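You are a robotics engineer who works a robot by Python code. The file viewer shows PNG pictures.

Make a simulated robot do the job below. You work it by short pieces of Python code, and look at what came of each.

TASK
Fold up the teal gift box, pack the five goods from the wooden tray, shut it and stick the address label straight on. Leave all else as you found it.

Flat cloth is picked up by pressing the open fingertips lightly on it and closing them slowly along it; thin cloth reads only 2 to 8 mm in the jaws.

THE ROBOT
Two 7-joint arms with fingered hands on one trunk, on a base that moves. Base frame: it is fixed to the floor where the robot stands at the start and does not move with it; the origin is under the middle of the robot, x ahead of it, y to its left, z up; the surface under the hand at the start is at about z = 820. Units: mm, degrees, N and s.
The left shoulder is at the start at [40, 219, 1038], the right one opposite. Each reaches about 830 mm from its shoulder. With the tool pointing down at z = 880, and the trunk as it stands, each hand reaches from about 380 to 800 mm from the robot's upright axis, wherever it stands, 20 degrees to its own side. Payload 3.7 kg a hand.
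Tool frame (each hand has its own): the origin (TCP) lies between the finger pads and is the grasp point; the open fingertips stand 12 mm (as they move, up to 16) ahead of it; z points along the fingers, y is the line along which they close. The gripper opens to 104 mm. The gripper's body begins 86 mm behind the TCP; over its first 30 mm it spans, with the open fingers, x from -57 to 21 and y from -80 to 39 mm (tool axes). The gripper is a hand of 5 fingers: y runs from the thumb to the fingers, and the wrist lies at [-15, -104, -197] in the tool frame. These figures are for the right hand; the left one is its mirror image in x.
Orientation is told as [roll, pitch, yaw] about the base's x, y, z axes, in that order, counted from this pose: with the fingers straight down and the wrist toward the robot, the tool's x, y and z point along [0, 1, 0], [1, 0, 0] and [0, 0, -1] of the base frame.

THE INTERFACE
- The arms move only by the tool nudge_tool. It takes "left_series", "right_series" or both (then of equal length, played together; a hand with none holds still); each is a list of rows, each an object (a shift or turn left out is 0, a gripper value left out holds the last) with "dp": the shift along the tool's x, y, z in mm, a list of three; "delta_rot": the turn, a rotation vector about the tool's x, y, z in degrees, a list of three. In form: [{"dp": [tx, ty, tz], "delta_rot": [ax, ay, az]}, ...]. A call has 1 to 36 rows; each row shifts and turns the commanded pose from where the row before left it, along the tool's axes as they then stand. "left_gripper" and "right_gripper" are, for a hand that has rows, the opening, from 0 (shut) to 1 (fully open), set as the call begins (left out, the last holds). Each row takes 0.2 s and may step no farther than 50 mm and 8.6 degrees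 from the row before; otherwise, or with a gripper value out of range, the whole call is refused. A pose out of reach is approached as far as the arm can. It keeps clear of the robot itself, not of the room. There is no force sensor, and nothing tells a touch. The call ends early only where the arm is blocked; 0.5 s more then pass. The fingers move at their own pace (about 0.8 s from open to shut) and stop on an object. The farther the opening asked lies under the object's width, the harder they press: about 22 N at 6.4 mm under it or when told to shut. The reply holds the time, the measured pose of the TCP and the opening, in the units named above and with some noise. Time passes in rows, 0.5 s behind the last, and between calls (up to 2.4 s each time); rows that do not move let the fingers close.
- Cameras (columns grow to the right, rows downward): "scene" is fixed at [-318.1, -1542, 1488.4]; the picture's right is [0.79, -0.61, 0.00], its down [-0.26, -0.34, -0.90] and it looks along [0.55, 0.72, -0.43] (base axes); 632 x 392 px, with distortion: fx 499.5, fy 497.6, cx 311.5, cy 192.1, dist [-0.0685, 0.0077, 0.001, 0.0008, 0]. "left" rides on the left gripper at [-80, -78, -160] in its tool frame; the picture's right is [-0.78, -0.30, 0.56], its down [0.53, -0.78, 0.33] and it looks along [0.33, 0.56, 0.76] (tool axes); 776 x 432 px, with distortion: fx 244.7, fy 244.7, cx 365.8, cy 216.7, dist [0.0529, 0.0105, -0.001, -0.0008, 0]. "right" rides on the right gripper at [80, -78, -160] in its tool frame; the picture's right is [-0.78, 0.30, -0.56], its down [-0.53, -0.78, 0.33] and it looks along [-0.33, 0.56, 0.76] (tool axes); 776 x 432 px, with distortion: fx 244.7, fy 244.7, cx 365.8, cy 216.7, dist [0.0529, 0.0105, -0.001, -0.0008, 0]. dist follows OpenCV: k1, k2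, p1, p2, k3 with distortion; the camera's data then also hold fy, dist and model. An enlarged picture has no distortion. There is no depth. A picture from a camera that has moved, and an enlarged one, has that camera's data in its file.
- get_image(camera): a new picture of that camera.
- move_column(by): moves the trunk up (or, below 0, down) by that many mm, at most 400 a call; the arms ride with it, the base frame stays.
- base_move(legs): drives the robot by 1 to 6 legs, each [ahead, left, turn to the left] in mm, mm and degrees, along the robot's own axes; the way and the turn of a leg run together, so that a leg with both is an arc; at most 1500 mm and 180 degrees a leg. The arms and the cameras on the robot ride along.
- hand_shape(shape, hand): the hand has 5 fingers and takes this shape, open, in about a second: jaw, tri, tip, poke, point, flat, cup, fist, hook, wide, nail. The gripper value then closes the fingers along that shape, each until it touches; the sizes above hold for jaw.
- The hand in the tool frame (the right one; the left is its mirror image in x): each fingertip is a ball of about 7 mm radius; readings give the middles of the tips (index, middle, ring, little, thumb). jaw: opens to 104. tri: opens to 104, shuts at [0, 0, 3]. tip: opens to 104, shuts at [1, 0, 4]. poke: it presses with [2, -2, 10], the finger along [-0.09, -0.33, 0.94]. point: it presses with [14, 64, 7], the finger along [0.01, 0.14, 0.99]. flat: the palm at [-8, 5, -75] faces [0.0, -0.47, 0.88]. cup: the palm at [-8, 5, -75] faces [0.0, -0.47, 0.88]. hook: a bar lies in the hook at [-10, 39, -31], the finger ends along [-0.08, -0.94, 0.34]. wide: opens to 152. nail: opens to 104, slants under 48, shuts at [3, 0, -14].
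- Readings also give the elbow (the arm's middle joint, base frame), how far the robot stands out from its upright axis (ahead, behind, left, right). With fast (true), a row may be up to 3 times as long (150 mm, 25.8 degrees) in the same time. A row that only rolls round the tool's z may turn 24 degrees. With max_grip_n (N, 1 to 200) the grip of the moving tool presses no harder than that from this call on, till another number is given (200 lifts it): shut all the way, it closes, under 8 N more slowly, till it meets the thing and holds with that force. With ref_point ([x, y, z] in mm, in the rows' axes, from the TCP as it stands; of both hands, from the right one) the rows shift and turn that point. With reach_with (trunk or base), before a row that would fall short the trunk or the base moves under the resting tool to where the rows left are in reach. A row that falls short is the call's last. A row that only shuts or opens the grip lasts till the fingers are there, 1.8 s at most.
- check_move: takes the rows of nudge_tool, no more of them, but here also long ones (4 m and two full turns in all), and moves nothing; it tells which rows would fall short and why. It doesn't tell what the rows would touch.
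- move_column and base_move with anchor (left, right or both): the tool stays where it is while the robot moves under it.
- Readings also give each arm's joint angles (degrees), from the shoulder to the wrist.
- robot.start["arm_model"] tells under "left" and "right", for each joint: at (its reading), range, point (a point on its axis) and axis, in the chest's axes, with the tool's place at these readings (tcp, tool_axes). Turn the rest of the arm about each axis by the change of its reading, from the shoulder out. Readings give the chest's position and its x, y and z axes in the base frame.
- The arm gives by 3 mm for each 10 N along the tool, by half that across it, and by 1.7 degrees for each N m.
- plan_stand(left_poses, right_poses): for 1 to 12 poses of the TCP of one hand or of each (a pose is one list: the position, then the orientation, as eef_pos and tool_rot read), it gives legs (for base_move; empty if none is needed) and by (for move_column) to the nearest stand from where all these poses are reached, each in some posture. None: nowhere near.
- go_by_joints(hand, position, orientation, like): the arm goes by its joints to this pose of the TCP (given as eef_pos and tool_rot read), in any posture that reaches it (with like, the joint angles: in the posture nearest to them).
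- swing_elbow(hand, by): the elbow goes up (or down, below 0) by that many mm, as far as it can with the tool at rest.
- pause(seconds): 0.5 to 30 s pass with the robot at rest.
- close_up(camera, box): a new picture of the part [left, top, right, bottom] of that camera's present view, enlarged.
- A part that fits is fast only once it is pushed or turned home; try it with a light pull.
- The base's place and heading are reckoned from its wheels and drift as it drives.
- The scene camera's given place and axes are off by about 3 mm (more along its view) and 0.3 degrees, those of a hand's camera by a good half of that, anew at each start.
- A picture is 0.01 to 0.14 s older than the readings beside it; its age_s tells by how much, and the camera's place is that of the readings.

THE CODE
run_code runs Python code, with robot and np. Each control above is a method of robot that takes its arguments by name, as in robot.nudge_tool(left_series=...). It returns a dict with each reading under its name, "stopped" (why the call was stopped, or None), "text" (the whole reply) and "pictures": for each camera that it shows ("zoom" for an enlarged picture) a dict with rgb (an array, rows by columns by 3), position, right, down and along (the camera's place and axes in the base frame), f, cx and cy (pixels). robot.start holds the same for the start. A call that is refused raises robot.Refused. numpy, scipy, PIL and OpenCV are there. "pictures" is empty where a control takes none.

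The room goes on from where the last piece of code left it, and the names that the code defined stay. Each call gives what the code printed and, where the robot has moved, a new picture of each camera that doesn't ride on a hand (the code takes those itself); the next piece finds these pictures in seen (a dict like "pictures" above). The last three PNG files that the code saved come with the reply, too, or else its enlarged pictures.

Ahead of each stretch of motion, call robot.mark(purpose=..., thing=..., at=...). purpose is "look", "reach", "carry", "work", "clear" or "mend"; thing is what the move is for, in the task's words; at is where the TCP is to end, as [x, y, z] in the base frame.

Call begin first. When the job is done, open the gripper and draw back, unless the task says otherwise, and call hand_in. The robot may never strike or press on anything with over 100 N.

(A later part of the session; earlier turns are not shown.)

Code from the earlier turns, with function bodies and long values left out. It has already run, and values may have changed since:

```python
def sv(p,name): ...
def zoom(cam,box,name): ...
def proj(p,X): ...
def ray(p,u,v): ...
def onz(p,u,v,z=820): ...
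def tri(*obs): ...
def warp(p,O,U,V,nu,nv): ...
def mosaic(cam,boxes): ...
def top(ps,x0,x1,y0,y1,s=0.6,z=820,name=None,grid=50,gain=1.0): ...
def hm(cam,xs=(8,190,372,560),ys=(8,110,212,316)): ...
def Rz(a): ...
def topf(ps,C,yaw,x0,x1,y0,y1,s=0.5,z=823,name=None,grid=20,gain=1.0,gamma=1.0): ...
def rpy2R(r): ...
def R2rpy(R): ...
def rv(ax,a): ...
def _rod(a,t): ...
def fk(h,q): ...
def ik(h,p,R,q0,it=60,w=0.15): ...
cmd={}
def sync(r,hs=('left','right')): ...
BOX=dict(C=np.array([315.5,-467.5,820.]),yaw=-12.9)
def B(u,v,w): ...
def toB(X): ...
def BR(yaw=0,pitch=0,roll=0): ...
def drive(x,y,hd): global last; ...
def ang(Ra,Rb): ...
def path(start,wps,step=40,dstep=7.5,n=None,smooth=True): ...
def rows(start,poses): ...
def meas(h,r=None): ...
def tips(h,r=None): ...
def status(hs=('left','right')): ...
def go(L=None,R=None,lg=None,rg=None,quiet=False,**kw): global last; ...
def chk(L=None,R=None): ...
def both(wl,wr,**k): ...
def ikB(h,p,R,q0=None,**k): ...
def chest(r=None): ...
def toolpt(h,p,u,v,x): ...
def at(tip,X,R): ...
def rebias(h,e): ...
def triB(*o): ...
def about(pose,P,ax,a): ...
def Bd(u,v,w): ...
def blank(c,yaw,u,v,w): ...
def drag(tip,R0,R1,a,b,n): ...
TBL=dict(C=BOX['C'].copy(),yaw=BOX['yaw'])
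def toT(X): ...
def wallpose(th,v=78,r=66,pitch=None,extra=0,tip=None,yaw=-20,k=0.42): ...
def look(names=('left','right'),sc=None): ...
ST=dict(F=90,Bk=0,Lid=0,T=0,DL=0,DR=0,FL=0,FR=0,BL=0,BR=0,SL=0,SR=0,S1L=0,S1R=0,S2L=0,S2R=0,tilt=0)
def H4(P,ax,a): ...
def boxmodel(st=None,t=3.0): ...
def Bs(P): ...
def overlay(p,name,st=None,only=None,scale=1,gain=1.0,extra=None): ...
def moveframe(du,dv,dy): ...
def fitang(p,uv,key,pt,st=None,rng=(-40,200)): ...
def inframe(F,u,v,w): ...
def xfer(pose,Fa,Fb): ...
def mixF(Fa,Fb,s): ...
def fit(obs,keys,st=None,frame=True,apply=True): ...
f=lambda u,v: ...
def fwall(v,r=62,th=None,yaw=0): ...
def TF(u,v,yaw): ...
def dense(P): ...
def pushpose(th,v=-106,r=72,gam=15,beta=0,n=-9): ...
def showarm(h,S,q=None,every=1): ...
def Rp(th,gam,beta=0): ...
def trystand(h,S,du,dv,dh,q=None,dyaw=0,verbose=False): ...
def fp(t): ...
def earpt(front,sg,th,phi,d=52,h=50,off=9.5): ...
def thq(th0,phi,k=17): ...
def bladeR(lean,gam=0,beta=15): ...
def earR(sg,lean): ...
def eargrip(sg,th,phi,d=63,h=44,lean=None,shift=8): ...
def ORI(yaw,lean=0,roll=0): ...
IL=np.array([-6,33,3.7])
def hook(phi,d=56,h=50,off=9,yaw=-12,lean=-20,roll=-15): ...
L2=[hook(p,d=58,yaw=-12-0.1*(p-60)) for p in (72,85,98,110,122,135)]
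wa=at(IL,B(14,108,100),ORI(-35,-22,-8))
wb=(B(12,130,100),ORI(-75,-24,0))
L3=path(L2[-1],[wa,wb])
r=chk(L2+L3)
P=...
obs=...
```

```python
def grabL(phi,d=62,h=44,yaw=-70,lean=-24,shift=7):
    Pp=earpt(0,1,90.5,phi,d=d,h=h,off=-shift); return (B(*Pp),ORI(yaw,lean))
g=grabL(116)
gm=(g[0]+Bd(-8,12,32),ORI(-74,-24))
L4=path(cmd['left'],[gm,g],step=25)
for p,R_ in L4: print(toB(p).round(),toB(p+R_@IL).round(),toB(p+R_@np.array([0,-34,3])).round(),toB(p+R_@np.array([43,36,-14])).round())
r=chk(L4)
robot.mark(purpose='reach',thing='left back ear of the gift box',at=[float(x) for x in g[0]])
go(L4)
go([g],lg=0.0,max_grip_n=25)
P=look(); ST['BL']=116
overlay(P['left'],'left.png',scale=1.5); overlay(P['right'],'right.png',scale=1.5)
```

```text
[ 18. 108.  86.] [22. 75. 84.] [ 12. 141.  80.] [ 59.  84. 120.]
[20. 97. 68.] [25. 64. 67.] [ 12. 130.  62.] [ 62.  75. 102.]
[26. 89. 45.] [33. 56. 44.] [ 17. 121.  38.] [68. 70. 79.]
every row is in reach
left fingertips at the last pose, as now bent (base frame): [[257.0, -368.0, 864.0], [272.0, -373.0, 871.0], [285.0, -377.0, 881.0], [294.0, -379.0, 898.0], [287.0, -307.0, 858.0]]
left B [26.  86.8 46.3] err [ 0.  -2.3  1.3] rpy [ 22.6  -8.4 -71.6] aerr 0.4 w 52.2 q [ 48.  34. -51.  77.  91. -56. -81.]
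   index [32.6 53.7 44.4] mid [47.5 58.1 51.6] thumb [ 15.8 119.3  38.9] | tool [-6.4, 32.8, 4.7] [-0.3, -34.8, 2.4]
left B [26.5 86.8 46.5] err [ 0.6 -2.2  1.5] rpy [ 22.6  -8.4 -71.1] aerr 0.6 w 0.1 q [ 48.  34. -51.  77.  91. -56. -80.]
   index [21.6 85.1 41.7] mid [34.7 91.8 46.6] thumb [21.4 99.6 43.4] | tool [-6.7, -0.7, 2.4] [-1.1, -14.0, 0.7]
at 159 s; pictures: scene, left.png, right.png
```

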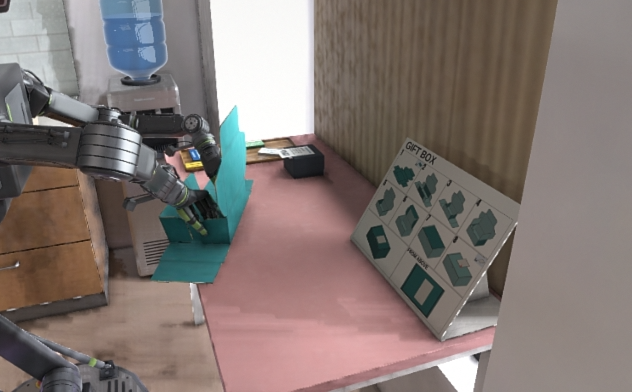

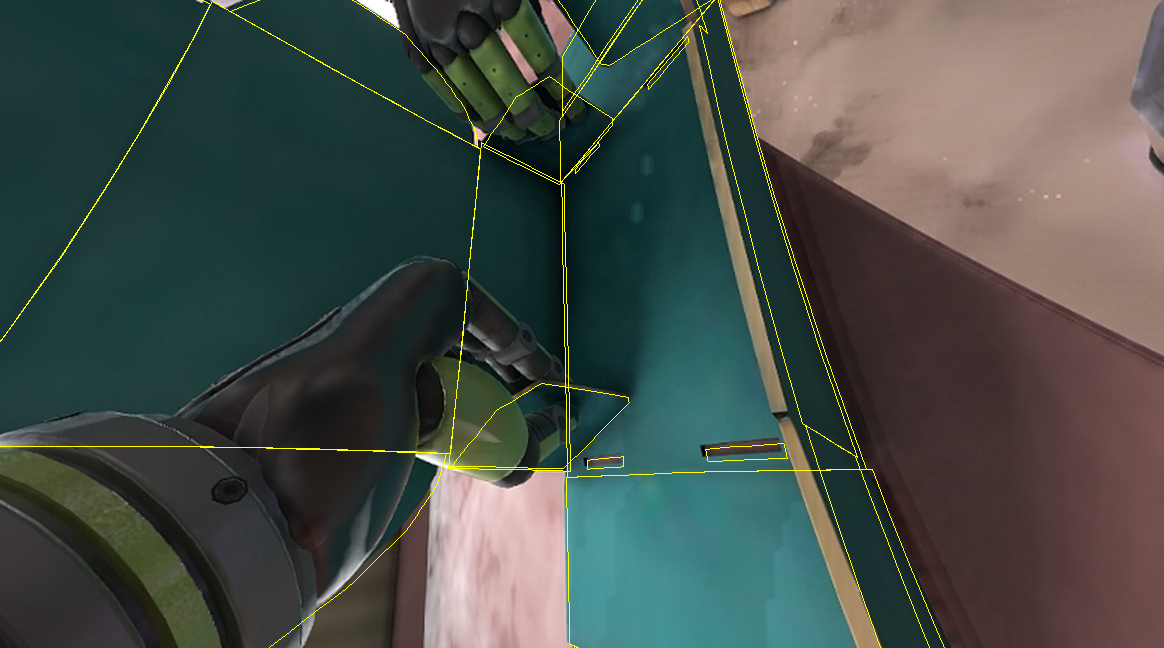

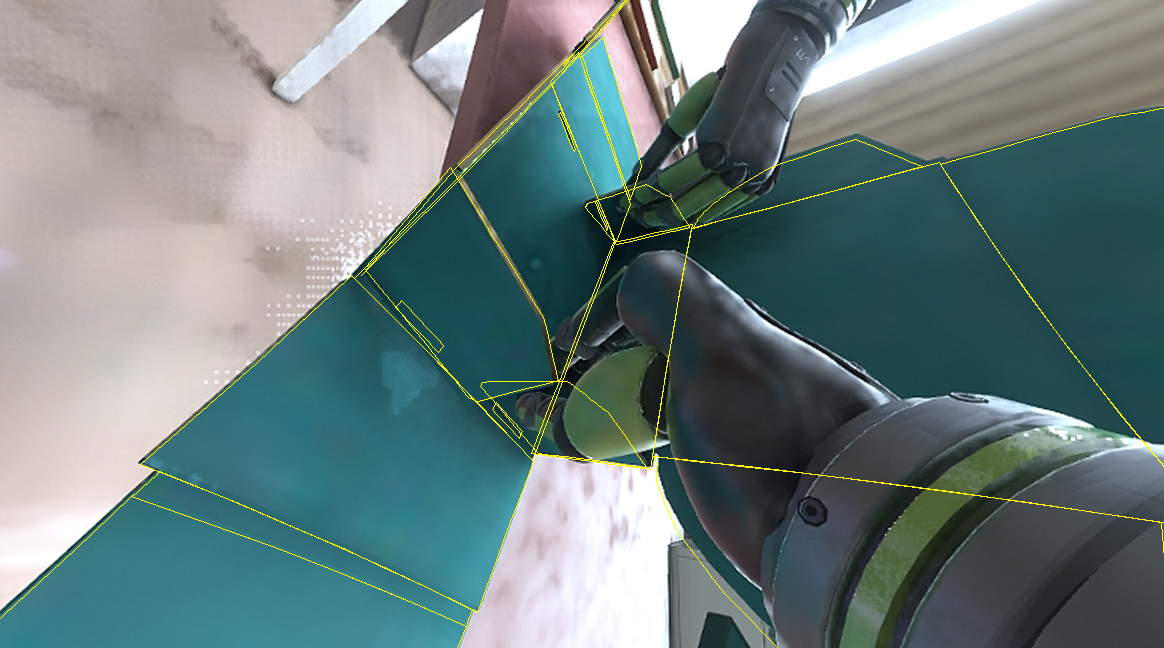

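```python
def chain(a,b,c,off=9.3):
    r=np.radians; ps=r(a+b)
    return np.array([126,1.5])+81*np.array([np.cos(r(a)),np.sin(r(a))])+6.5*np.array([np.cos(r(a+b/2)),np.sin(r(a+b/2))])+c*np.array([np.cos(ps),np.sin(ps)])+off*np.array([np.sin(ps),-np.cos(ps)])
def sidepose(sg,sw,p,u,o,yaw=90):
    """sg=-1 right side (right hand), +1 left side; sw = finger ball centre"""
    return at(np.array([0,7+52*o,4.]),B(u,sg*sw[0],sw[1]),BR(-sg*yaw,-p))
o=0.59
KE=[((322,55),35,-25),((316,-20),55,-28),((277,-24),55,-26)]
KF=[(chain(12,11,63,14),55,-25),(chain(25,24,61),55,-23),(chain(40,38,58),55,-21),(chain(55,46,55),55,-19),(chain(72,50,52),55,-17),(chain(89,52,50),53,-15)]
KG=[(chain(90,70,49),40,-15),(chain(90,90,48),31,-15),(chain(90,105,47),24,-15),(chain(90,125,46),16,-15),(chain(90,142,46),10,-15)]
mk=lambda K,sg=-1:[sidepose(sg,k[0],k[1],k[2],o) for k in K]
up=(B(12,-124,104),ORI(95,-20))
out=(B(-10,-250,105),BR(92,-15)@rv([0,1,0],0))
R0=path(cmd['right'],[up,out]+mk(KE))
R1=path(R0[-1],mk(KF),step=22); R2=path(R1[-1],mk(KG),step=14)
r=chk(None,R0); r=chk(None,[R0[-1]]+R1+R2) 
q=showarm('right',R0+R1+R2,every=2)
for p,R_ in R0+R1+R2: print(toB(p+R_@np.array([0,38,4])).round(),toB(p+R_@np.array([0,-38,3])).round(),toB(p+R_@np.array([-57,39,-80])).round(),toB(p+R_@np.array([80,-78,-160])).round())
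```

```text
every row is in reach
right fingertips at the last pose, as now bent (base frame): [[-20.0, -593.0, 766.0], [-6.0, -605.0, 766.0], [3.0, -619.0, 767.0], [8.0, -636.0, 775.0], [-19.0, -604.0, 757.0]]
every row is in reach
right fingertips at the last pose, as now bent (base frame): [[104.0, -465.0, 868.0], [118.0, -477.0, 868.0], [128.0, -489.0, 872.0], [139.0, -500.0, 885.0], [101.0, -479.0, 867.0]]
0 [  12. -122.   83.] [  86.   41. -107.  113.   50.  -39.   11.] 0.0 elbow [-201. -415.  364.] wrist [ -98. -155.  273.]
2 [   8. -145.  105.] [ 78.  49. -94. 113.  68. -39.  -6.] 0.0 elbow [-234. -447.  343.] wrist [ -91. -195.  293.]
4 [  -6. -227.  105.] [ 68.  67. -86. 115. 100. -34. -38.] 0.0 elbow [-321. -503.  337.] wrist [-115. -303.  276.]
6 [ -18. -303.   89.] [ 21.  77. -44. 112. 131. -37. -77.] 0.0 elbow [-410. -523.  317.] wrist [-160. -398.  229.]
8 [ -25. -355.   38.] [-15.  45.   9.  98. 118. -68. -86.] 0.0 elbow [-491. -444.  171.] wrist [-200. -465.  140.]
10 [ -27. -349.  -30.] [  -7.   29.   12.   75.  118.  -85. -104.] 0.0 elbow [-466. -374.  114.] wrist [-206. -476.   23.]
12 [ -26. -302.  -53.] [  -2.   23.    8.   65.  118.  -87. -111.] 0.0 elbow [-439. -343.   97.] wrist [-189. -437.  -25.]
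14 [ -25. -301.   -8.] [  -5.   23.   12.   77.  118.  -85. -102.] 0.0 elbow [-455. -345.   98.] wrist [-188. -436.   19.]
16 [ -24. -289.   33.] [ -6.  23.  14.  87. 116. -82. -94.] 0.0 elbow [-461. -343.   97.] wrist [-182. -426.   61.]
18 [ -22. -262.   68.] [ -5.  21.  13.  94. 113. -78. -86.] 0.0 elbow [-455. -335.   94.] wrist [-170. -401.   95.]
20 [ -20. -225.   92.] [ -2.  19.  10.  99. 109. -74. -81.] 0.0 elbow [-442. -324.   89.] wrist [-154. -369.  120.]
22 [ -18. -183.  103.] [  1.  17.   5. 101. 105. -70. -77.] 0.0 elbow [-424. -310.   86.] wrist [-135. -331.  131.]
24 [ -16. -139.  104.] [  5.  15.  -1. 100. 100. -65. -75.] 0.0 elbow [-405. -297.   84.] wrist [-116. -291.  135.]
26 [ -15. -113.   96.] [  9.  17.  -9. 102.  90. -60. -66.] 0.0 elbow [-383. -310.   91.] wrist [-102. -262.  159.]
28 [ -15. -108.   81.] [ 15.  23. -18. 104.  76. -60. -49.] 0.0 elbow [-353. -334.  109.] wrist [ -91. -236.  195.]
30 [ -15. -114.   62.] [ 23.  26. -27. 105.  65. -66. -35.] 0.0 elbow [-321. -349.  128.] wrist [ -80. -210.  220.]
31 [ -15. -122.   51.] [ 27.  27. -32. 104.  62. -69. -30.] 0.0 elbow [-307. -356.  140.] wrist [ -75. -198.  228.]
[ 10. -84.  79.] [  16. -160.   81.] [ 32. -80. 178.] [-115. -209.  203.]
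[ 10. -87.  99.] [  16. -162.  102.] [ 36. -81. 198.] [-110. -210.  230.]
[   6. -107.  103.] [  12. -182.   99.] [  41. -108.  198.] [-101. -239.  235.]
[  -1. -145.  106.] [   4. -221.   97.] [  44. -154.  197.] [ -95. -288.  239.]
[  -8. -189.  109.] [  -4. -263.   94.] [  45. -204.  195.] [ -90. -340.  240.]
[ -13. -226.  111.] [ -11. -298.   89.] [  44. -248.  192.] [ -88. -387.  233.]
[ -19. -267.  100.] [ -17. -337.   71.] [  39. -297.  178.] [ -95. -439.  205.]
[ -23. -304.   79.] [ -22. -371.   43.] [  34. -343.  153.] [-101. -485.  166.]
[ -25. -322.   56.] [ -25. -385.   14.] [  32. -369.  126.] [-105. -510.  125.]
[ -25. -323.   28.] [ -25. -380.  -22.] [  32. -378.   92.] [-105. -518.   74.]
[ -27. -320.   -4.] [ -27. -372.  -60.] [  30. -383.   52.] [-107. -520.   18.]
[ -28. -315.  -20.] [ -28. -359.  -82.] [  29. -383.   29.] [-108. -516.  -21.]
[ -26. -277.  -24.] [ -26. -321.  -85.] [  31. -345.   25.] [-106. -478.  -25.]
[ -26. -276.   -1.] [ -26. -321.  -63.] [  31. -345.   48.] [-106. -477.   -2.]
[ -25. -275.   21.] [ -25. -320.  -41.] [  32. -344.   70.] [-105. -476.   20.]
[ -25. -273.   41.] [ -25. -317.  -20.] [  32. -341.   90.] [-105. -474.   41.]
[ -24. -264.   62.] [ -24. -308.    0.] [  33. -332.  111.] [-104. -464.   61.]
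[ -23. -251.   80.] [ -23. -296.   19.] [  34. -319.  129.] [-103. -452.   79.]
[ -22. -236.   96.] [ -22. -281.   35.] [  35. -305.  145.] [-102. -437.   95.]
[ -21. -219.  110.] [ -21. -263.   49.] [  36. -287.  159.] [-101. -420.  109.]
[ -20. -200.  121.] [ -20. -244.   59.] [  37. -268.  170.] [-100. -401.  120.]
[ -19. -179.  129.] [ -19. -224.   67.] [  38. -247.  178.] [ -99. -380.  128.]
[ -18. -158.  132.] [ -18. -202.   71.] [  39. -226.  181.] [ -98. -359.  131.]
[ -17. -136.  134.] [ -17. -180.   73.] [  40. -204.  183.] [ -97. -337.  133.]
[ -16. -114.  133.] [ -16. -159.   72.] [  41. -181.  183.] [ -96. -314.  135.]
[-15. -91. 127.] [ -15. -138.   67.] [  42. -158.  179.] [ -95. -292.  133.]
[-15. -84. 121.] [ -15. -138.   67.] [  42. -144.  180.] [ -95. -283.  152.]
[-15. -78. 111.] [ -15. -138.   65.] [  42. -130.  178.] [ -95. -271.  167.]
[-15. -73.  97.] [ -15. -139.   59.] [  42. -116.  170.] [ -95. -258.  177.]
[-15. -73.  84.] [ -15. -142.   54.] [  42. -106.  161.] [ -95. -246.  186.]
[-15. -76.  69.] [ -15. -149.   48.] [  42. -100.  150.] [ -95. -235.  192.]
[-15. -84.  54.] [ -15. -159.   42.] [ 42. -97. 137.] [ -95. -227.  196.]
at 159 s; pictures: scene
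```

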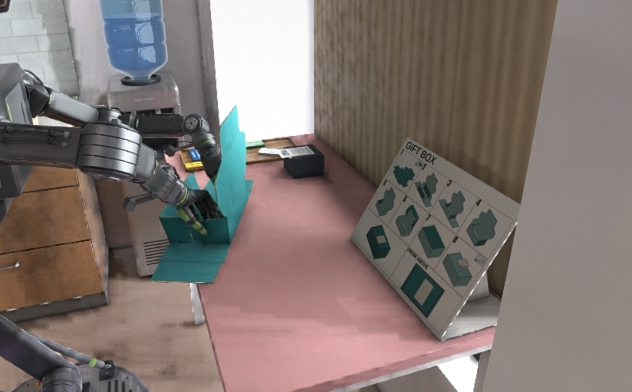

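```python
pl=cmd['left']; Lp=[(pl[0]+Bd(0,0,-4),pl[1]),(pl[0]+Bd(0,0,-7.5),pl[1])]
first=(cmd['right'][0]+Bd(0,0,10),cmd['right'][1])
R0=[first]+path(first,[up,out]+mk(KE))
robot.mark(purpose='reach',thing='right side wall of the gift box',at=[float(x) for x in R0[-1][0]])
go(Lp,R0,rg=o)
P=look(sc=[110,150,290,310])
overlay(P['left'],'left.png',scale=1.5); overlay(P['right'],'right.png',scale=1.5)
```

```text
left B [27.  85.2 44.4] err [ 1.1 -3.9  6.9] rpy [ 22.9  -8.4 -71.2] aerr 0.6 w 0.0 q [ 48.  34. -51.  76.  91. -56. -81.]
   index [23.3 84.9 40. ] mid [36.7 90.5 46.1] thumb [22.5 98.1 41.3] | tool [-5.0, -1.6, 2.5] [-0.5, -14.0, 0.9]
right B [ -24.8 -300.8  -52.7] err [ 1.2  1.1 -0.1] rpy [  0.  -55.2  89.9] aerr 0.2 w 59.9 q [   0.   38.  -19.   66.  146.  -73. -123.]
   index [ -31.1 -277.2  -24.5] mid [ -14.2 -275.9  -23.6] thumb [ -24.8 -320.8  -86. ] | tool [6.3, 36.6, 3.3] [-0.1, -38.8, 2.6]
at 164 s; pictures: scene, z3.png, left.png, right.png
```

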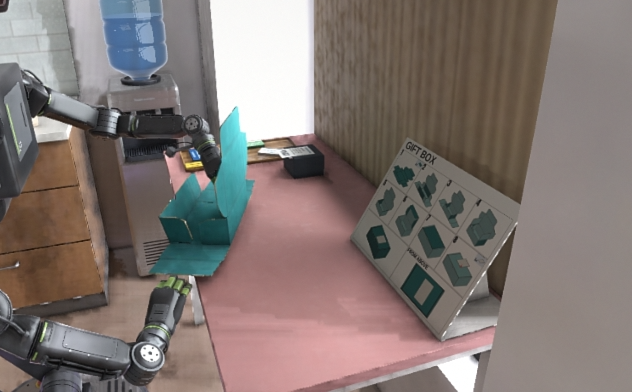

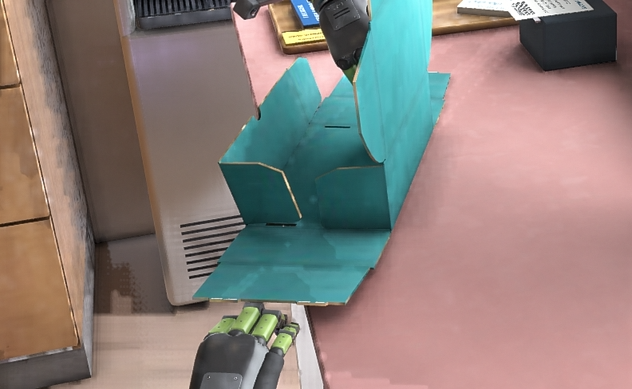

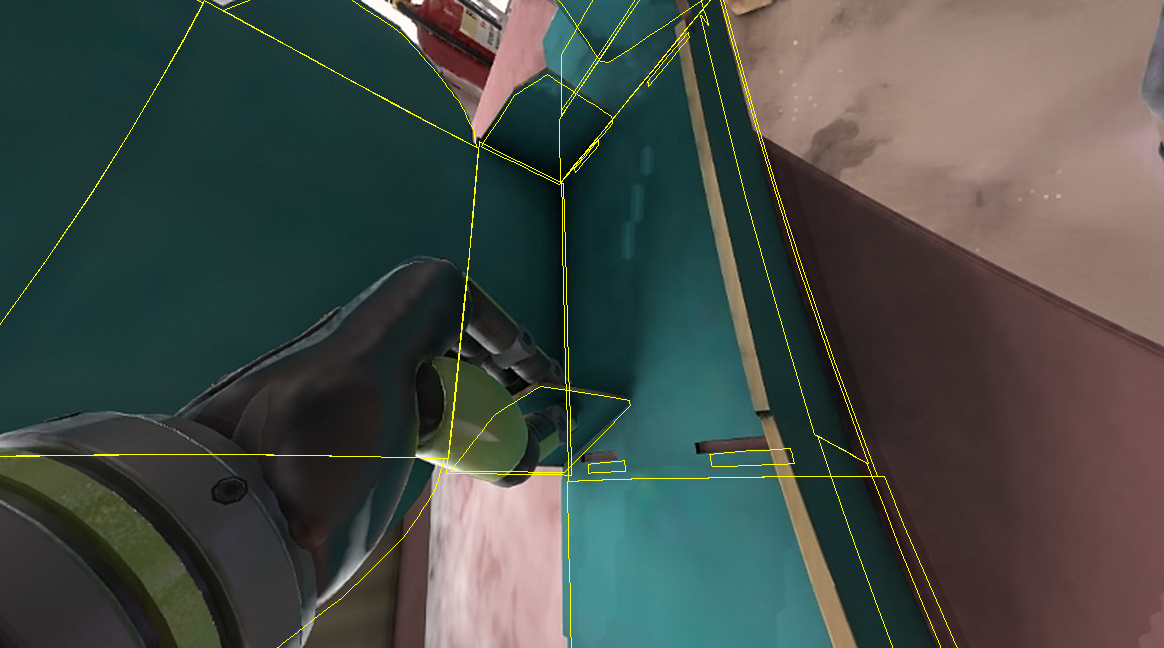

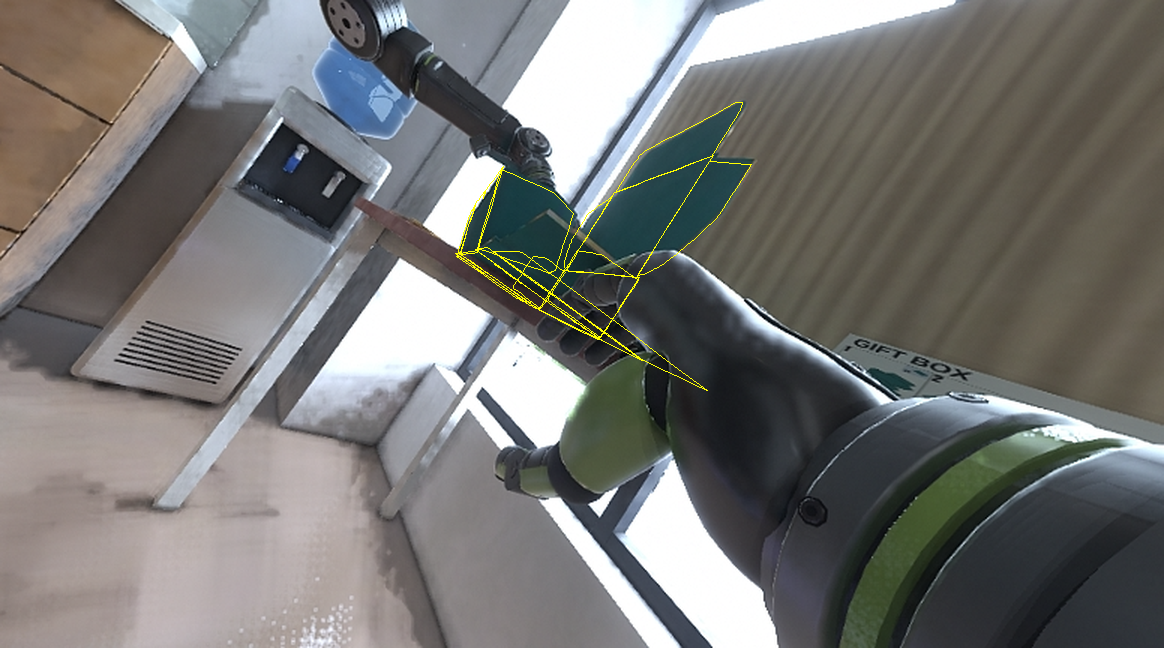

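```python
z1=zoom('right',[280,90,480,260],'z1.png')
obs=[(P['left'],f(732,445),'slotL-1',None),(P['left'],f(563,468),'base',2),(P['left'],f(561,180),'base',1),(P['right'],f(502,168),'F',1),(P['left'],f(762,412),'F',3),(P['right'],f(549,210),'S2R',1)]
x=fit(obs[:4],['F'],apply=False)
print(toB(onz(P['scene'],194,297,823)),toB(onz(P['scene'],346,303,823)),toB(onz(P['scene'],391,232,823)),toB(onz(P['scene'],375,268,823)))
print(triB((P['scene'],194,297),(P['right'],*f(549,210))))
overlay(P['scene'],'z3.png',scale=2)
```

```text
frame [ 4.7 -5.6 -0.5] {'F': np.float64(70.2)} res mm [-0.6 -0.1  0.1  1.8 -2.1 -1.5  0.8 -1.9]
[ -75.4 -263.7    3. ] [  74.5 -266.4    3. ] [  92.1 -134.6    3. ] [  89.7 -204.3    3. ]
(array([ -68.3, -290.7,   25.2]), [6.0, 6.0])
at 164 s; pictures: z1.png, z3.png
```

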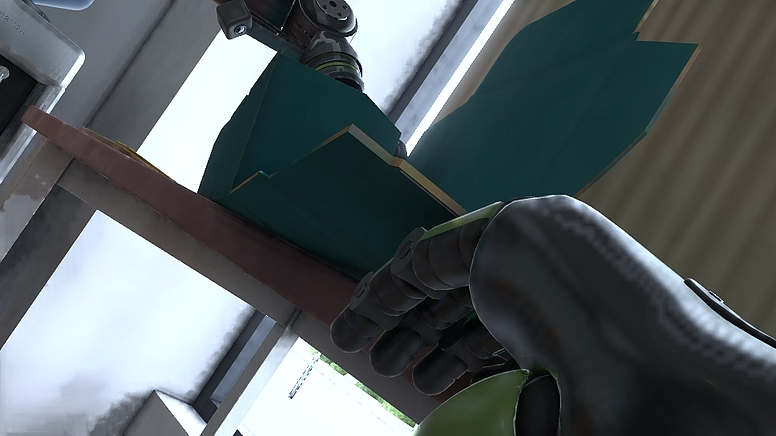

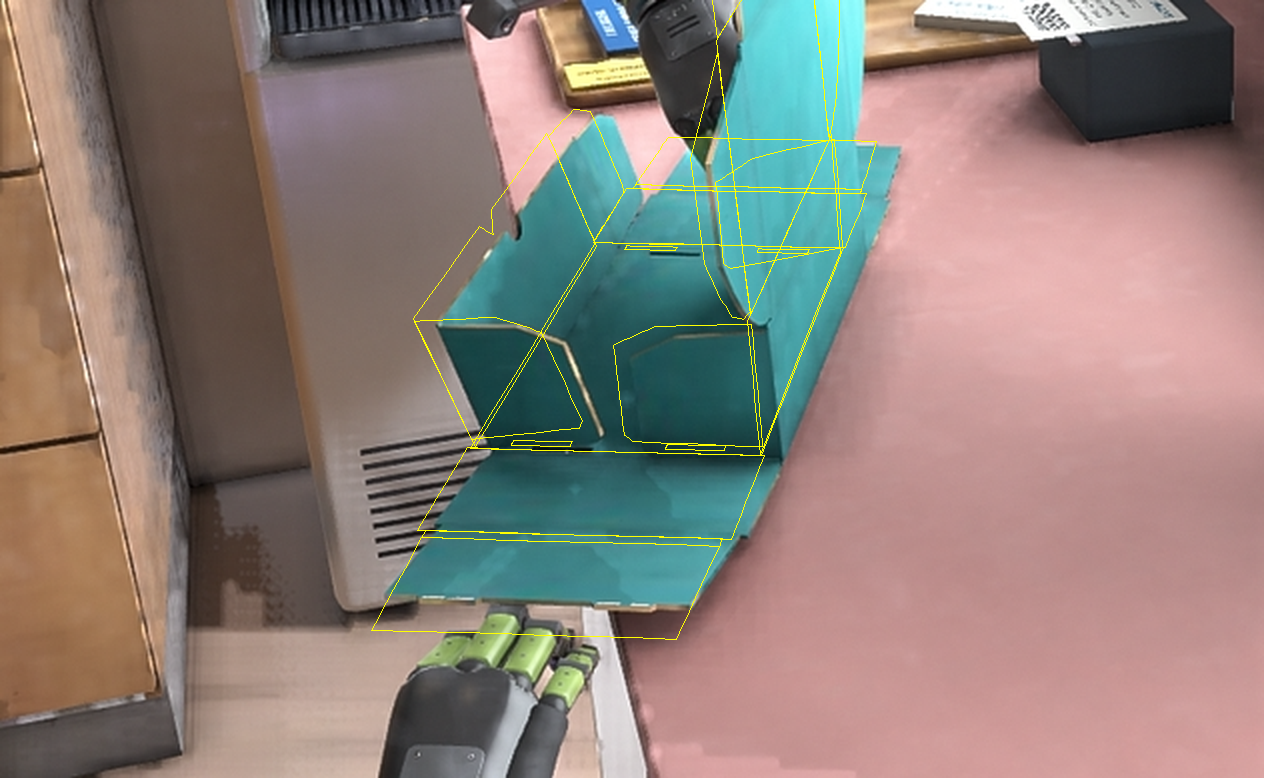

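```python
moveframe(3.5,-3.5,-0.6); ST['F']=72
KF=[(chain(12,11,63,14),55,-28),(chain(25,24,61),55,-25),(chain(40,38,58),55,-22),(chain(55,46,55),55,-19),(chain(72,50,52),55,-17),(chain(89,52,50),53,-15)]
R1=path(cmd['right'],mk(KF),step=22)
robot.mark(purpose='work',thing='right side wall of the gift box',at=[float(x) for x in R1[-1][0]])
go(None,R1); status(('left',))
P=look(sc=[120,140,280,280])
ST.update(SR=89,S1R=26,S2R=26,FR=90)
overlay(P['left'],'left.png',scale=1.5); overlay(P['right'],'right.png',scale=1.5)
```

```text
right B [ -14.9 -124.8  100.9] err [ 0.1 -7.2  1.5] rpy [ -0.3 -54.5  89.9] aerr 1.6 w 57.4 q [ 12.  35. -27.  98. 126. -40. -88.]
   index [ -21.3 -100.4  128. ] mid [  -3.4 -102.5  125. ] thumb [ -14.8 -145.2   67.8] | tool [6.5, 36.2, 4.1] [-0.1, -38.8, 2.6]
left B [26.4 99.8 55.7] err [ 4.9  7.  18.2] rpy [ 24.4  -8.  -69.8] aerr 2.2 w 0.8 q [ 49.  35. -50.  77.  91. -55. -80.]
   index [22.7 99.2 50.8] mid [ 31.5 108.6  58.7] thumb [ 21.8 115.   51.7] | tool [-5.4, -1.4, 2.8] [0.1, -16.3, 2.0]
at 167 s; pictures: scene, z3.png, left.png, right.png
```

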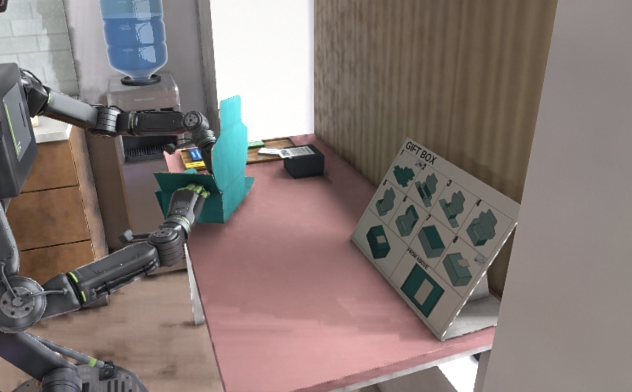

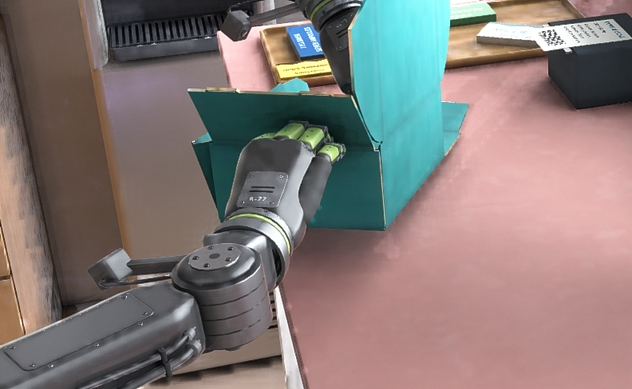

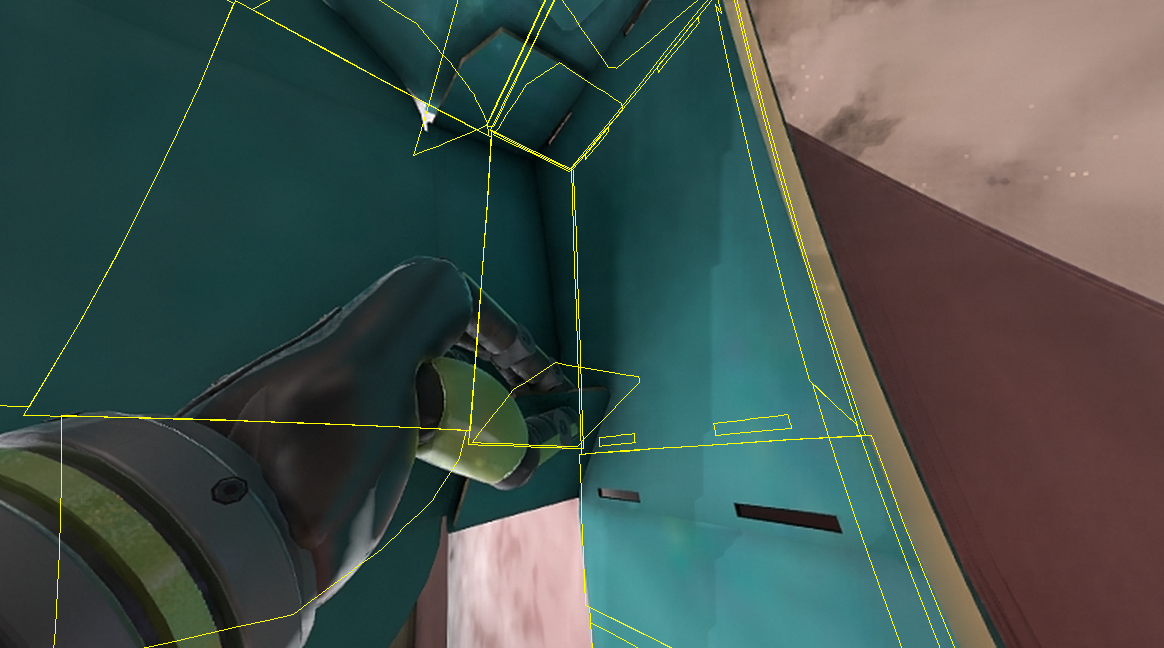

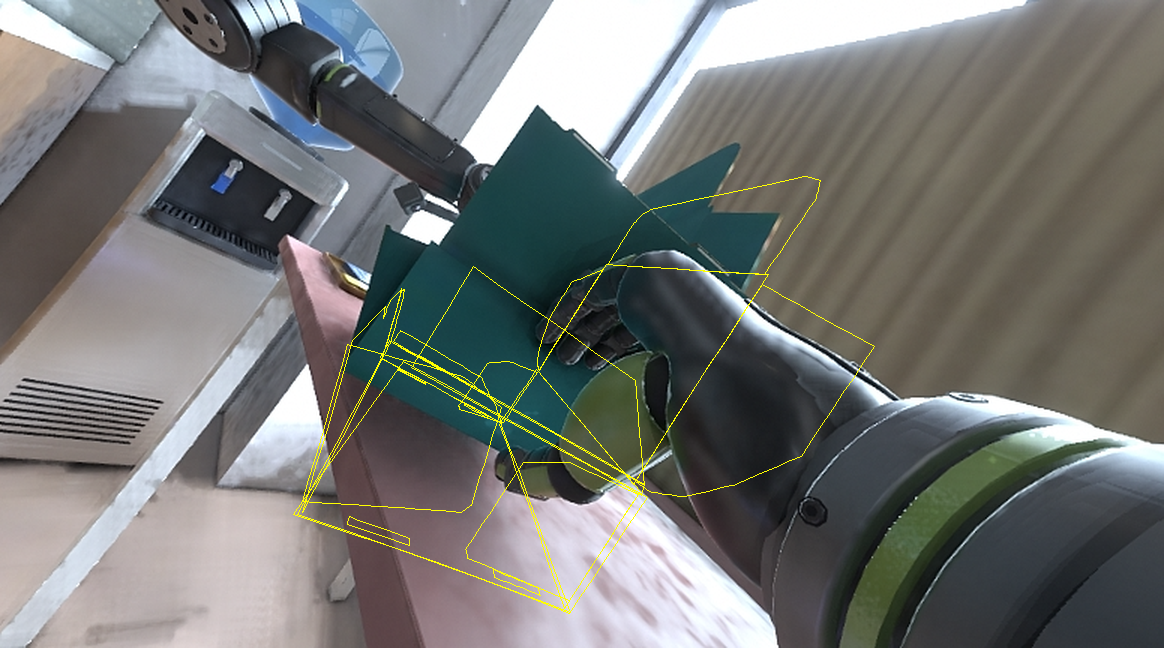

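```python
_bm0=boxmodel
ST['roll']=0.0
def boxmodel(st=None,t=3.0):
    s=dict(ST);s.update(st or {}); M=_bm0(s,t); a=s.get('roll',0)
    if a:
        # roll>0: right side lifted, about the left crease; <0: left side lifted
        pv=np.array([0,126*np.sign(a),0.]); Rr=rv([1,0,0],-a)
        M={k:(v-pv)@Rr.T+pv for k,v in M.items()}
    return M
l,rr=P['left'],P['right']
obs=[(l,f(787,518),'slotL-1',None),(l,f(619,495),'slotL1',None),(l,f(579,498),'base',2),(l,f(450,533),'Bk',2),(l,f(560,129),'slotR1',None),(l,f(502,30),'BR',3),(l,f(428,130),'Bk',1),
(rr,f(538,106),'S2R',1),(rr,f(432,243),'SR',1),(rr,f(350,372),'base',0),(rr,f(387,227),'F',1)]
BOX0=dict(C=BOX['C'].copy(),yaw=BOX['yaw'])
x=fit(obs,['roll','F','Bk','BR','SR','S1R','S2R'],st=dict(roll=12,SR=75,S1R=15,S2R=15))
overlay(P['left'],'left.png',scale=1.5); overlay(P['right'],'right.png',scale=1.5); overlay(P['scene'],'z3.png',scale=2)
status()
```

```text
frame [-11.   31.2  -3.9] {'roll': np.float64(11.6), 'F': np.float64(69.4), 'Bk': np.float64(90.5), 'BR': np.float64(84.8), 'SR': np.float64(76.2), 'S1R': np.float64(1.6), 'S2R': np.float64(-25.0)} res mm [-4.1  1.7  1.5 -0.7  3.8  0.   7.6 -1.1 -1.1  1.5 -2.   0.4  1.2 -0.  -0.   0.  -0.6  1.  -0.9 -2.4 -0.4  1.3]
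left B [32.7 70.9 55.7] err [ 4.5  7.3 18.2] rpy [ 24.4  -8.  -65.9] aerr 2.2 w 0.8 q [ 49.  35. -50.  77.  91. -55. -80.]
   index [29.  70.  50.8] mid [37.2 80.1 58.7] thumb [27.1 85.8 51.7] | tool [-5.4, -1.4, 2.8] [0.1, -16.3, 2.0]
right B [   6.7 -155.9  100.9] err [ 0.6 -7.2  1.5] rpy [ -0.3 -54.5  93.8] aerr 1.6 w 57.4 q [ 12.  35. -27.  98. 126. -40. -88.]
   index [  -1.4 -132.   128. ] mid [  16.6 -132.9  125. ] thumb [   8.1 -176.2   67.8] | tool [6.5, 36.2, 4.1] [-0.1, -38.8, 2.6]
at 167 s; pictures: left.png, right.png, z3.png
```

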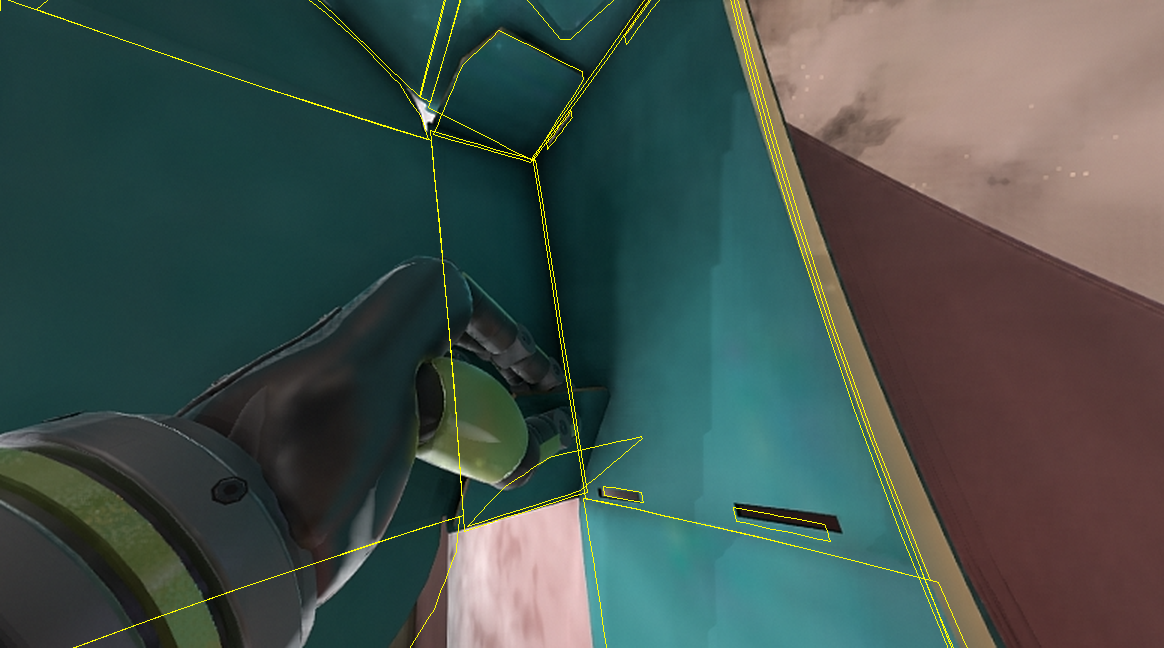

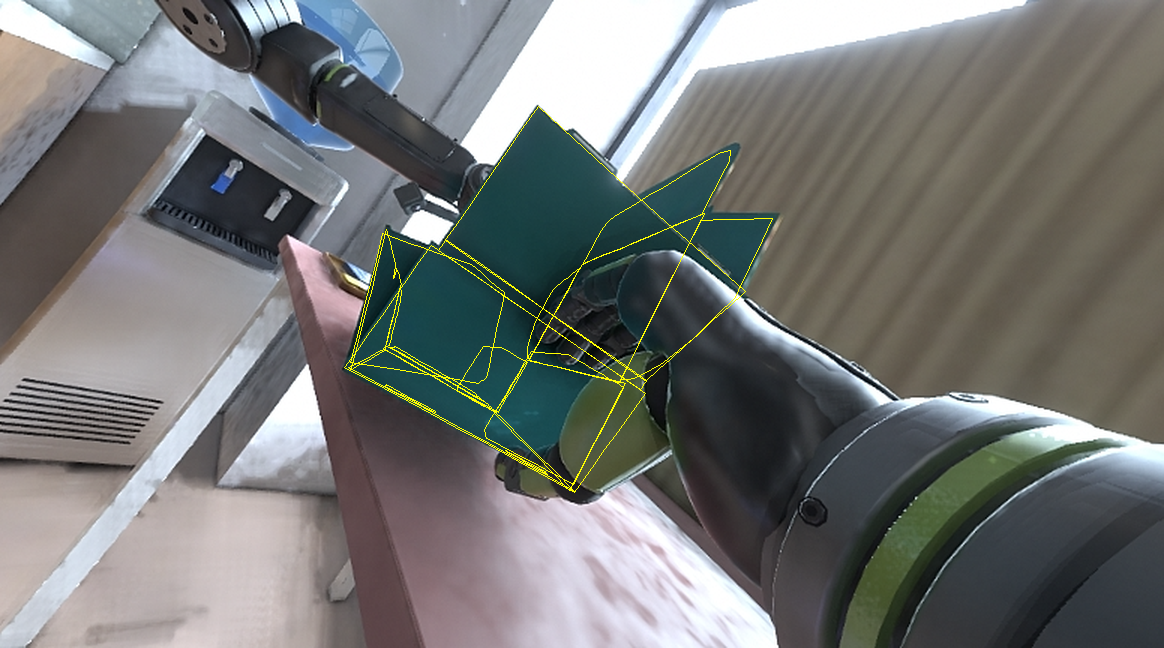

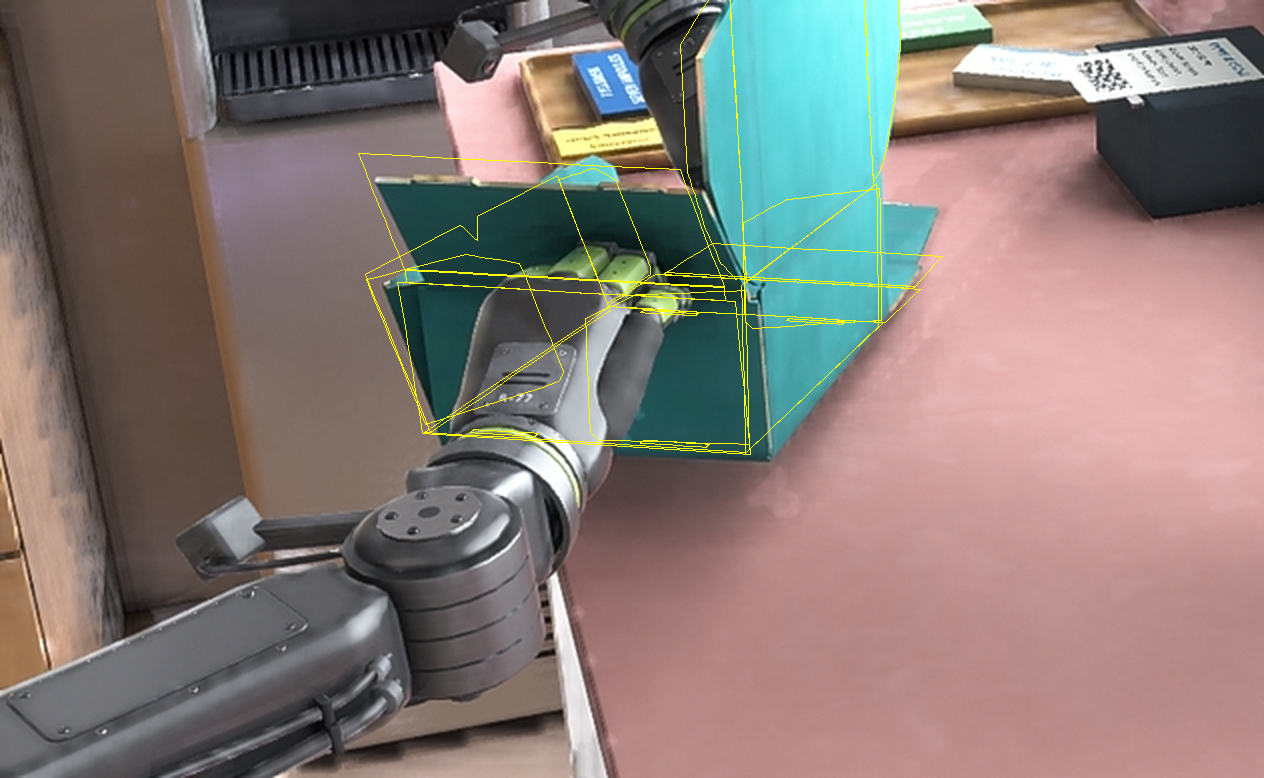

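```python
print(tips('left'))
KR=[((150,127),55,4),((174,120),55,-2),((196,106),55,-8)]
Rb=path(cmd['right'],mk(KR),step=14)
pl=cmd['left']; Lb=path(pl,[(pl[0]+Bd(1,2,5),pl[1])],n=len(Rb))
robot.mark(purpose='mend',thing='right side wall of the gift box',at=[float(x) for x in Rb[-1][0]])
go(Lb,Rb)
P=look(sc=[120,140,280,280])
ST.update(roll=0,SR=48,S1R=14,S2R=14,FR=78,BL=138)
overlay(P['left'],'left.png',scale=1.5); overlay(P['right'],'right.png',scale=1.5)
```

```text
[[29.  70.  50.8]
 [37.2 80.1 58.7]
 [52.2 86.3 67.4]
 [58.8 87.1 84.5]
 [27.1 85.8 51.7]]
left B [30.1 63.2 43.1] err [ 0.8 -2.4  0.6] rpy [ 22.8  -8.  -66.8] aerr 0.3 w 0.0 q [ 48.  34. -51.  76.  91. -56. -81.]
   index [26.2 62.4 38.3] mid [39.4 70.8 45.4] thumb [25.3 76.4 38.8] | tool [-5.4, -1.4, 2.8] [-0.2, -14.5, 2.4]
right B [  -5.9 -221.    76.5] err [ 2.1 -0.1 -0.9] rpy [  0.2 -55.2  90. ] aerr 0.3 w 60.4 q [ -4.  38. -15. 103. 131. -44. -96.]
   index [ -12.3 -196.   106.1] mid [   4.9 -196.5  104.5] thumb [  -5.8 -241.    43.2] | tool [6.4, 38.6, 3.7] [-0.1, -38.8, 2.6]
at 169 s; pictures: scene, z3.png, left.png, right.png
```

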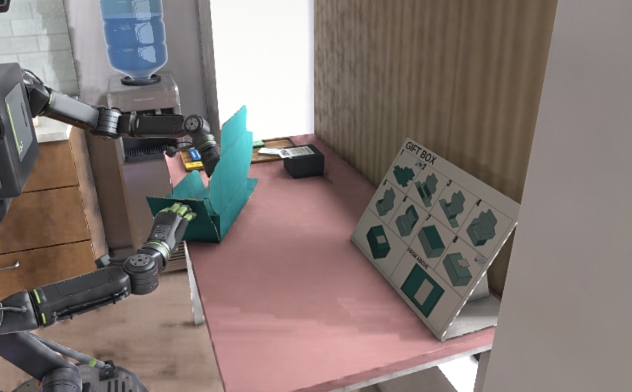

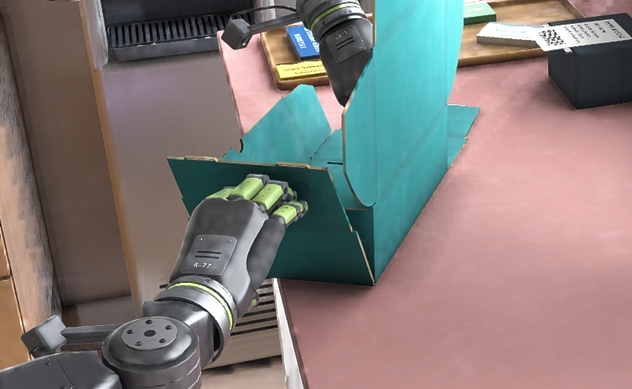

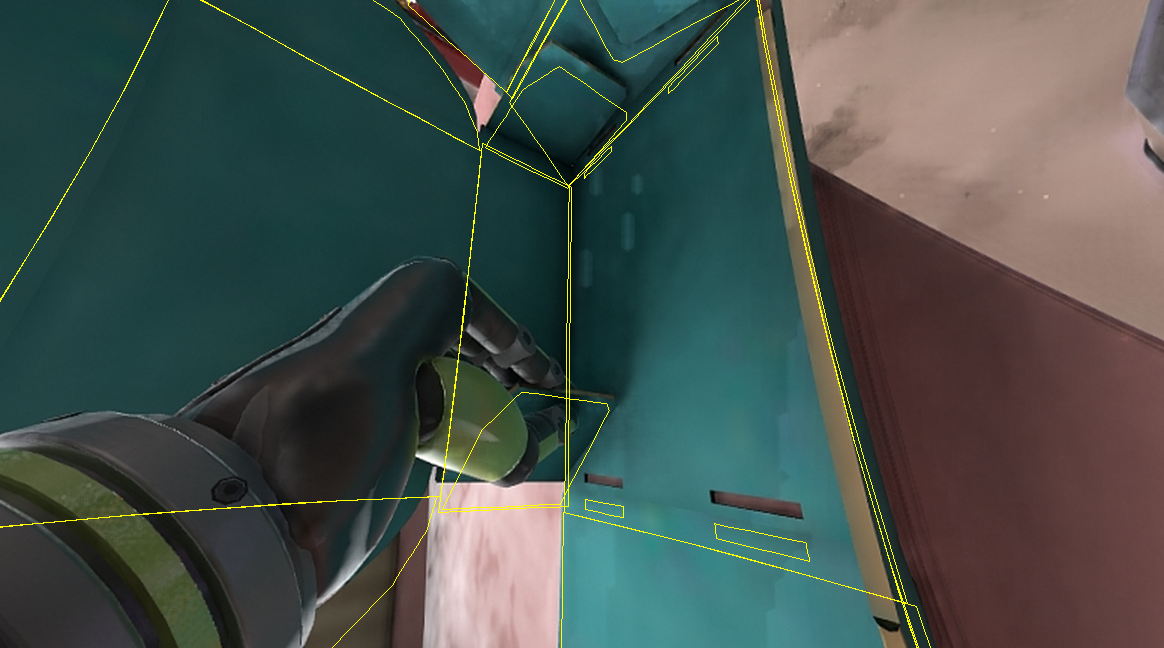

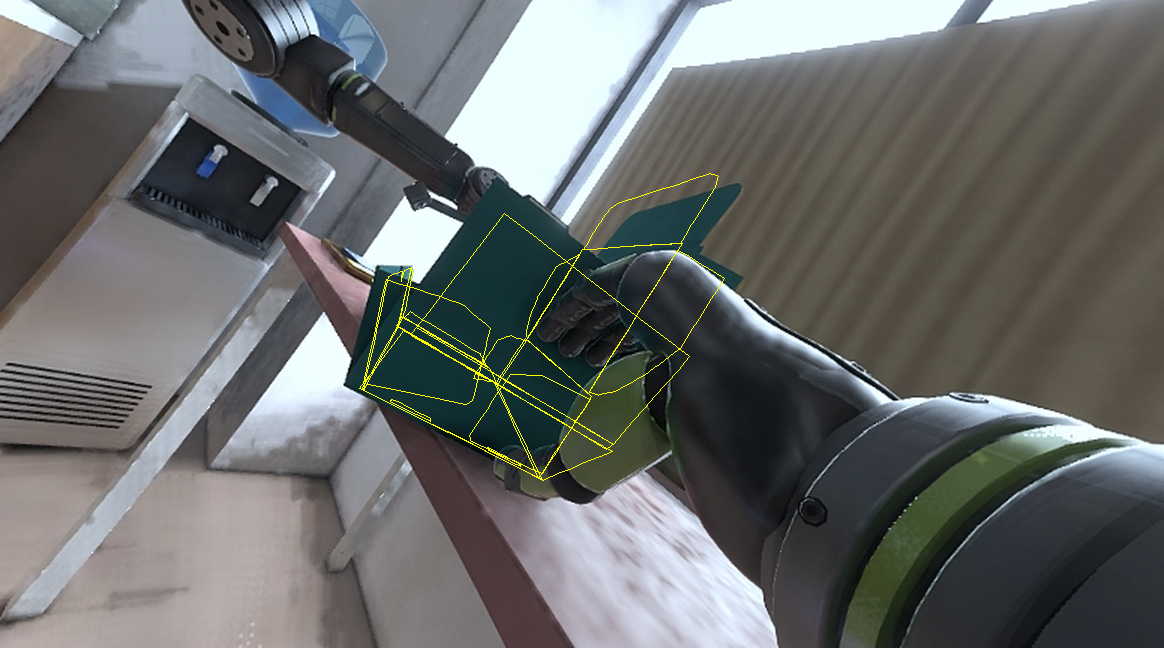

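```python
l,rr=P['left'],P['right']
obs=[(l,f(756,504),'slotL-1',None),(l,f(604,481),'slotL1',None),(l,f(565,483),'base',2),(l,f(436,481),'Bk',2),(l,f(572,180),'base',1),(l,f(553,42),'BR',3),(l,f(484,126),'Bk',1),(l,f(613,397),'BL',2),
(rr,f(496,180),'S2R',1),(rr,f(345,384),'base',0),(rr,f(376,266),'F',1),(rr,f(740,184),'T',2),(l,f(887,625),'F',3)]
x=fit(obs,['roll','F','Bk','Lid','BR','BL','SR','S2R'],st=dict(roll=1,SR=55,S1R=10,S2R=10,Bk=86))
ST['S1R']=10
overlay(P['left'],'left.png',scale=1.5); overlay(P['right'],'right.png',scale=1.5); overlay(P['scene'],'z3.png',scale=2)
status(); print(toT(BOX['C']),BOX['yaw']-TBL['yaw'])
```

```text
frame [  0.8  18.8 -13.9] {'roll': np.float64(2.6), 'F': np.float64(54.6), 'Bk': np.float64(87.0), 'Lid': np.float64(-6.4), 'BR': np.float64(86.3), 'BL': np.float64(141.2), 'SR': np.float64(92.8), 'S2R': np.float64(-10.3)} res mm [-26.5  39.4 -19.3  19.1 -16.7  12.4  -8.6  13.7   6.9 -17.    3.3   0.4  -2.4  -6.1 -20.4  12.2 -16.3  -0.3   0.8 -32.5 -24.1 -21.5  -5.    4.8  -1.4 -80.8]
left B [17.8 50.2 43.1] err [ 1.4 -2.1  0.6] rpy [ 22.8  -8.  -53. ] aerr 0.3 w 0.0 q [ 48.  34. -51.  76.  91. -56. -81.]
   index [14.3 48.4 38.3] mid [25.1 59.7 45.4] thumb [10.  61.8 38.8] | tool [-5.4, -1.4, 2.8] [-0.2, -14.5, 2.4]
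right B [  51.  -234.4   76.5] err [ 2.1  0.4 -0.9] rpy [  0.2 -55.2 103.8] aerr 0.3 w 60.4 q [ -4.  38. -15. 103. 131. -44. -96.]
   index [  38.8 -211.6  106.1] mid [  55.6 -208.1  104.5] thumb [  55.9 -253.8   43.2] | tool [6.4, 38.6, 3.7] [-0.1, -38.8, 2.6]
[40.9 84.5  0. ] -41.52732007263736
at 169 s; pictures: left.png, right.png, z3.png
```

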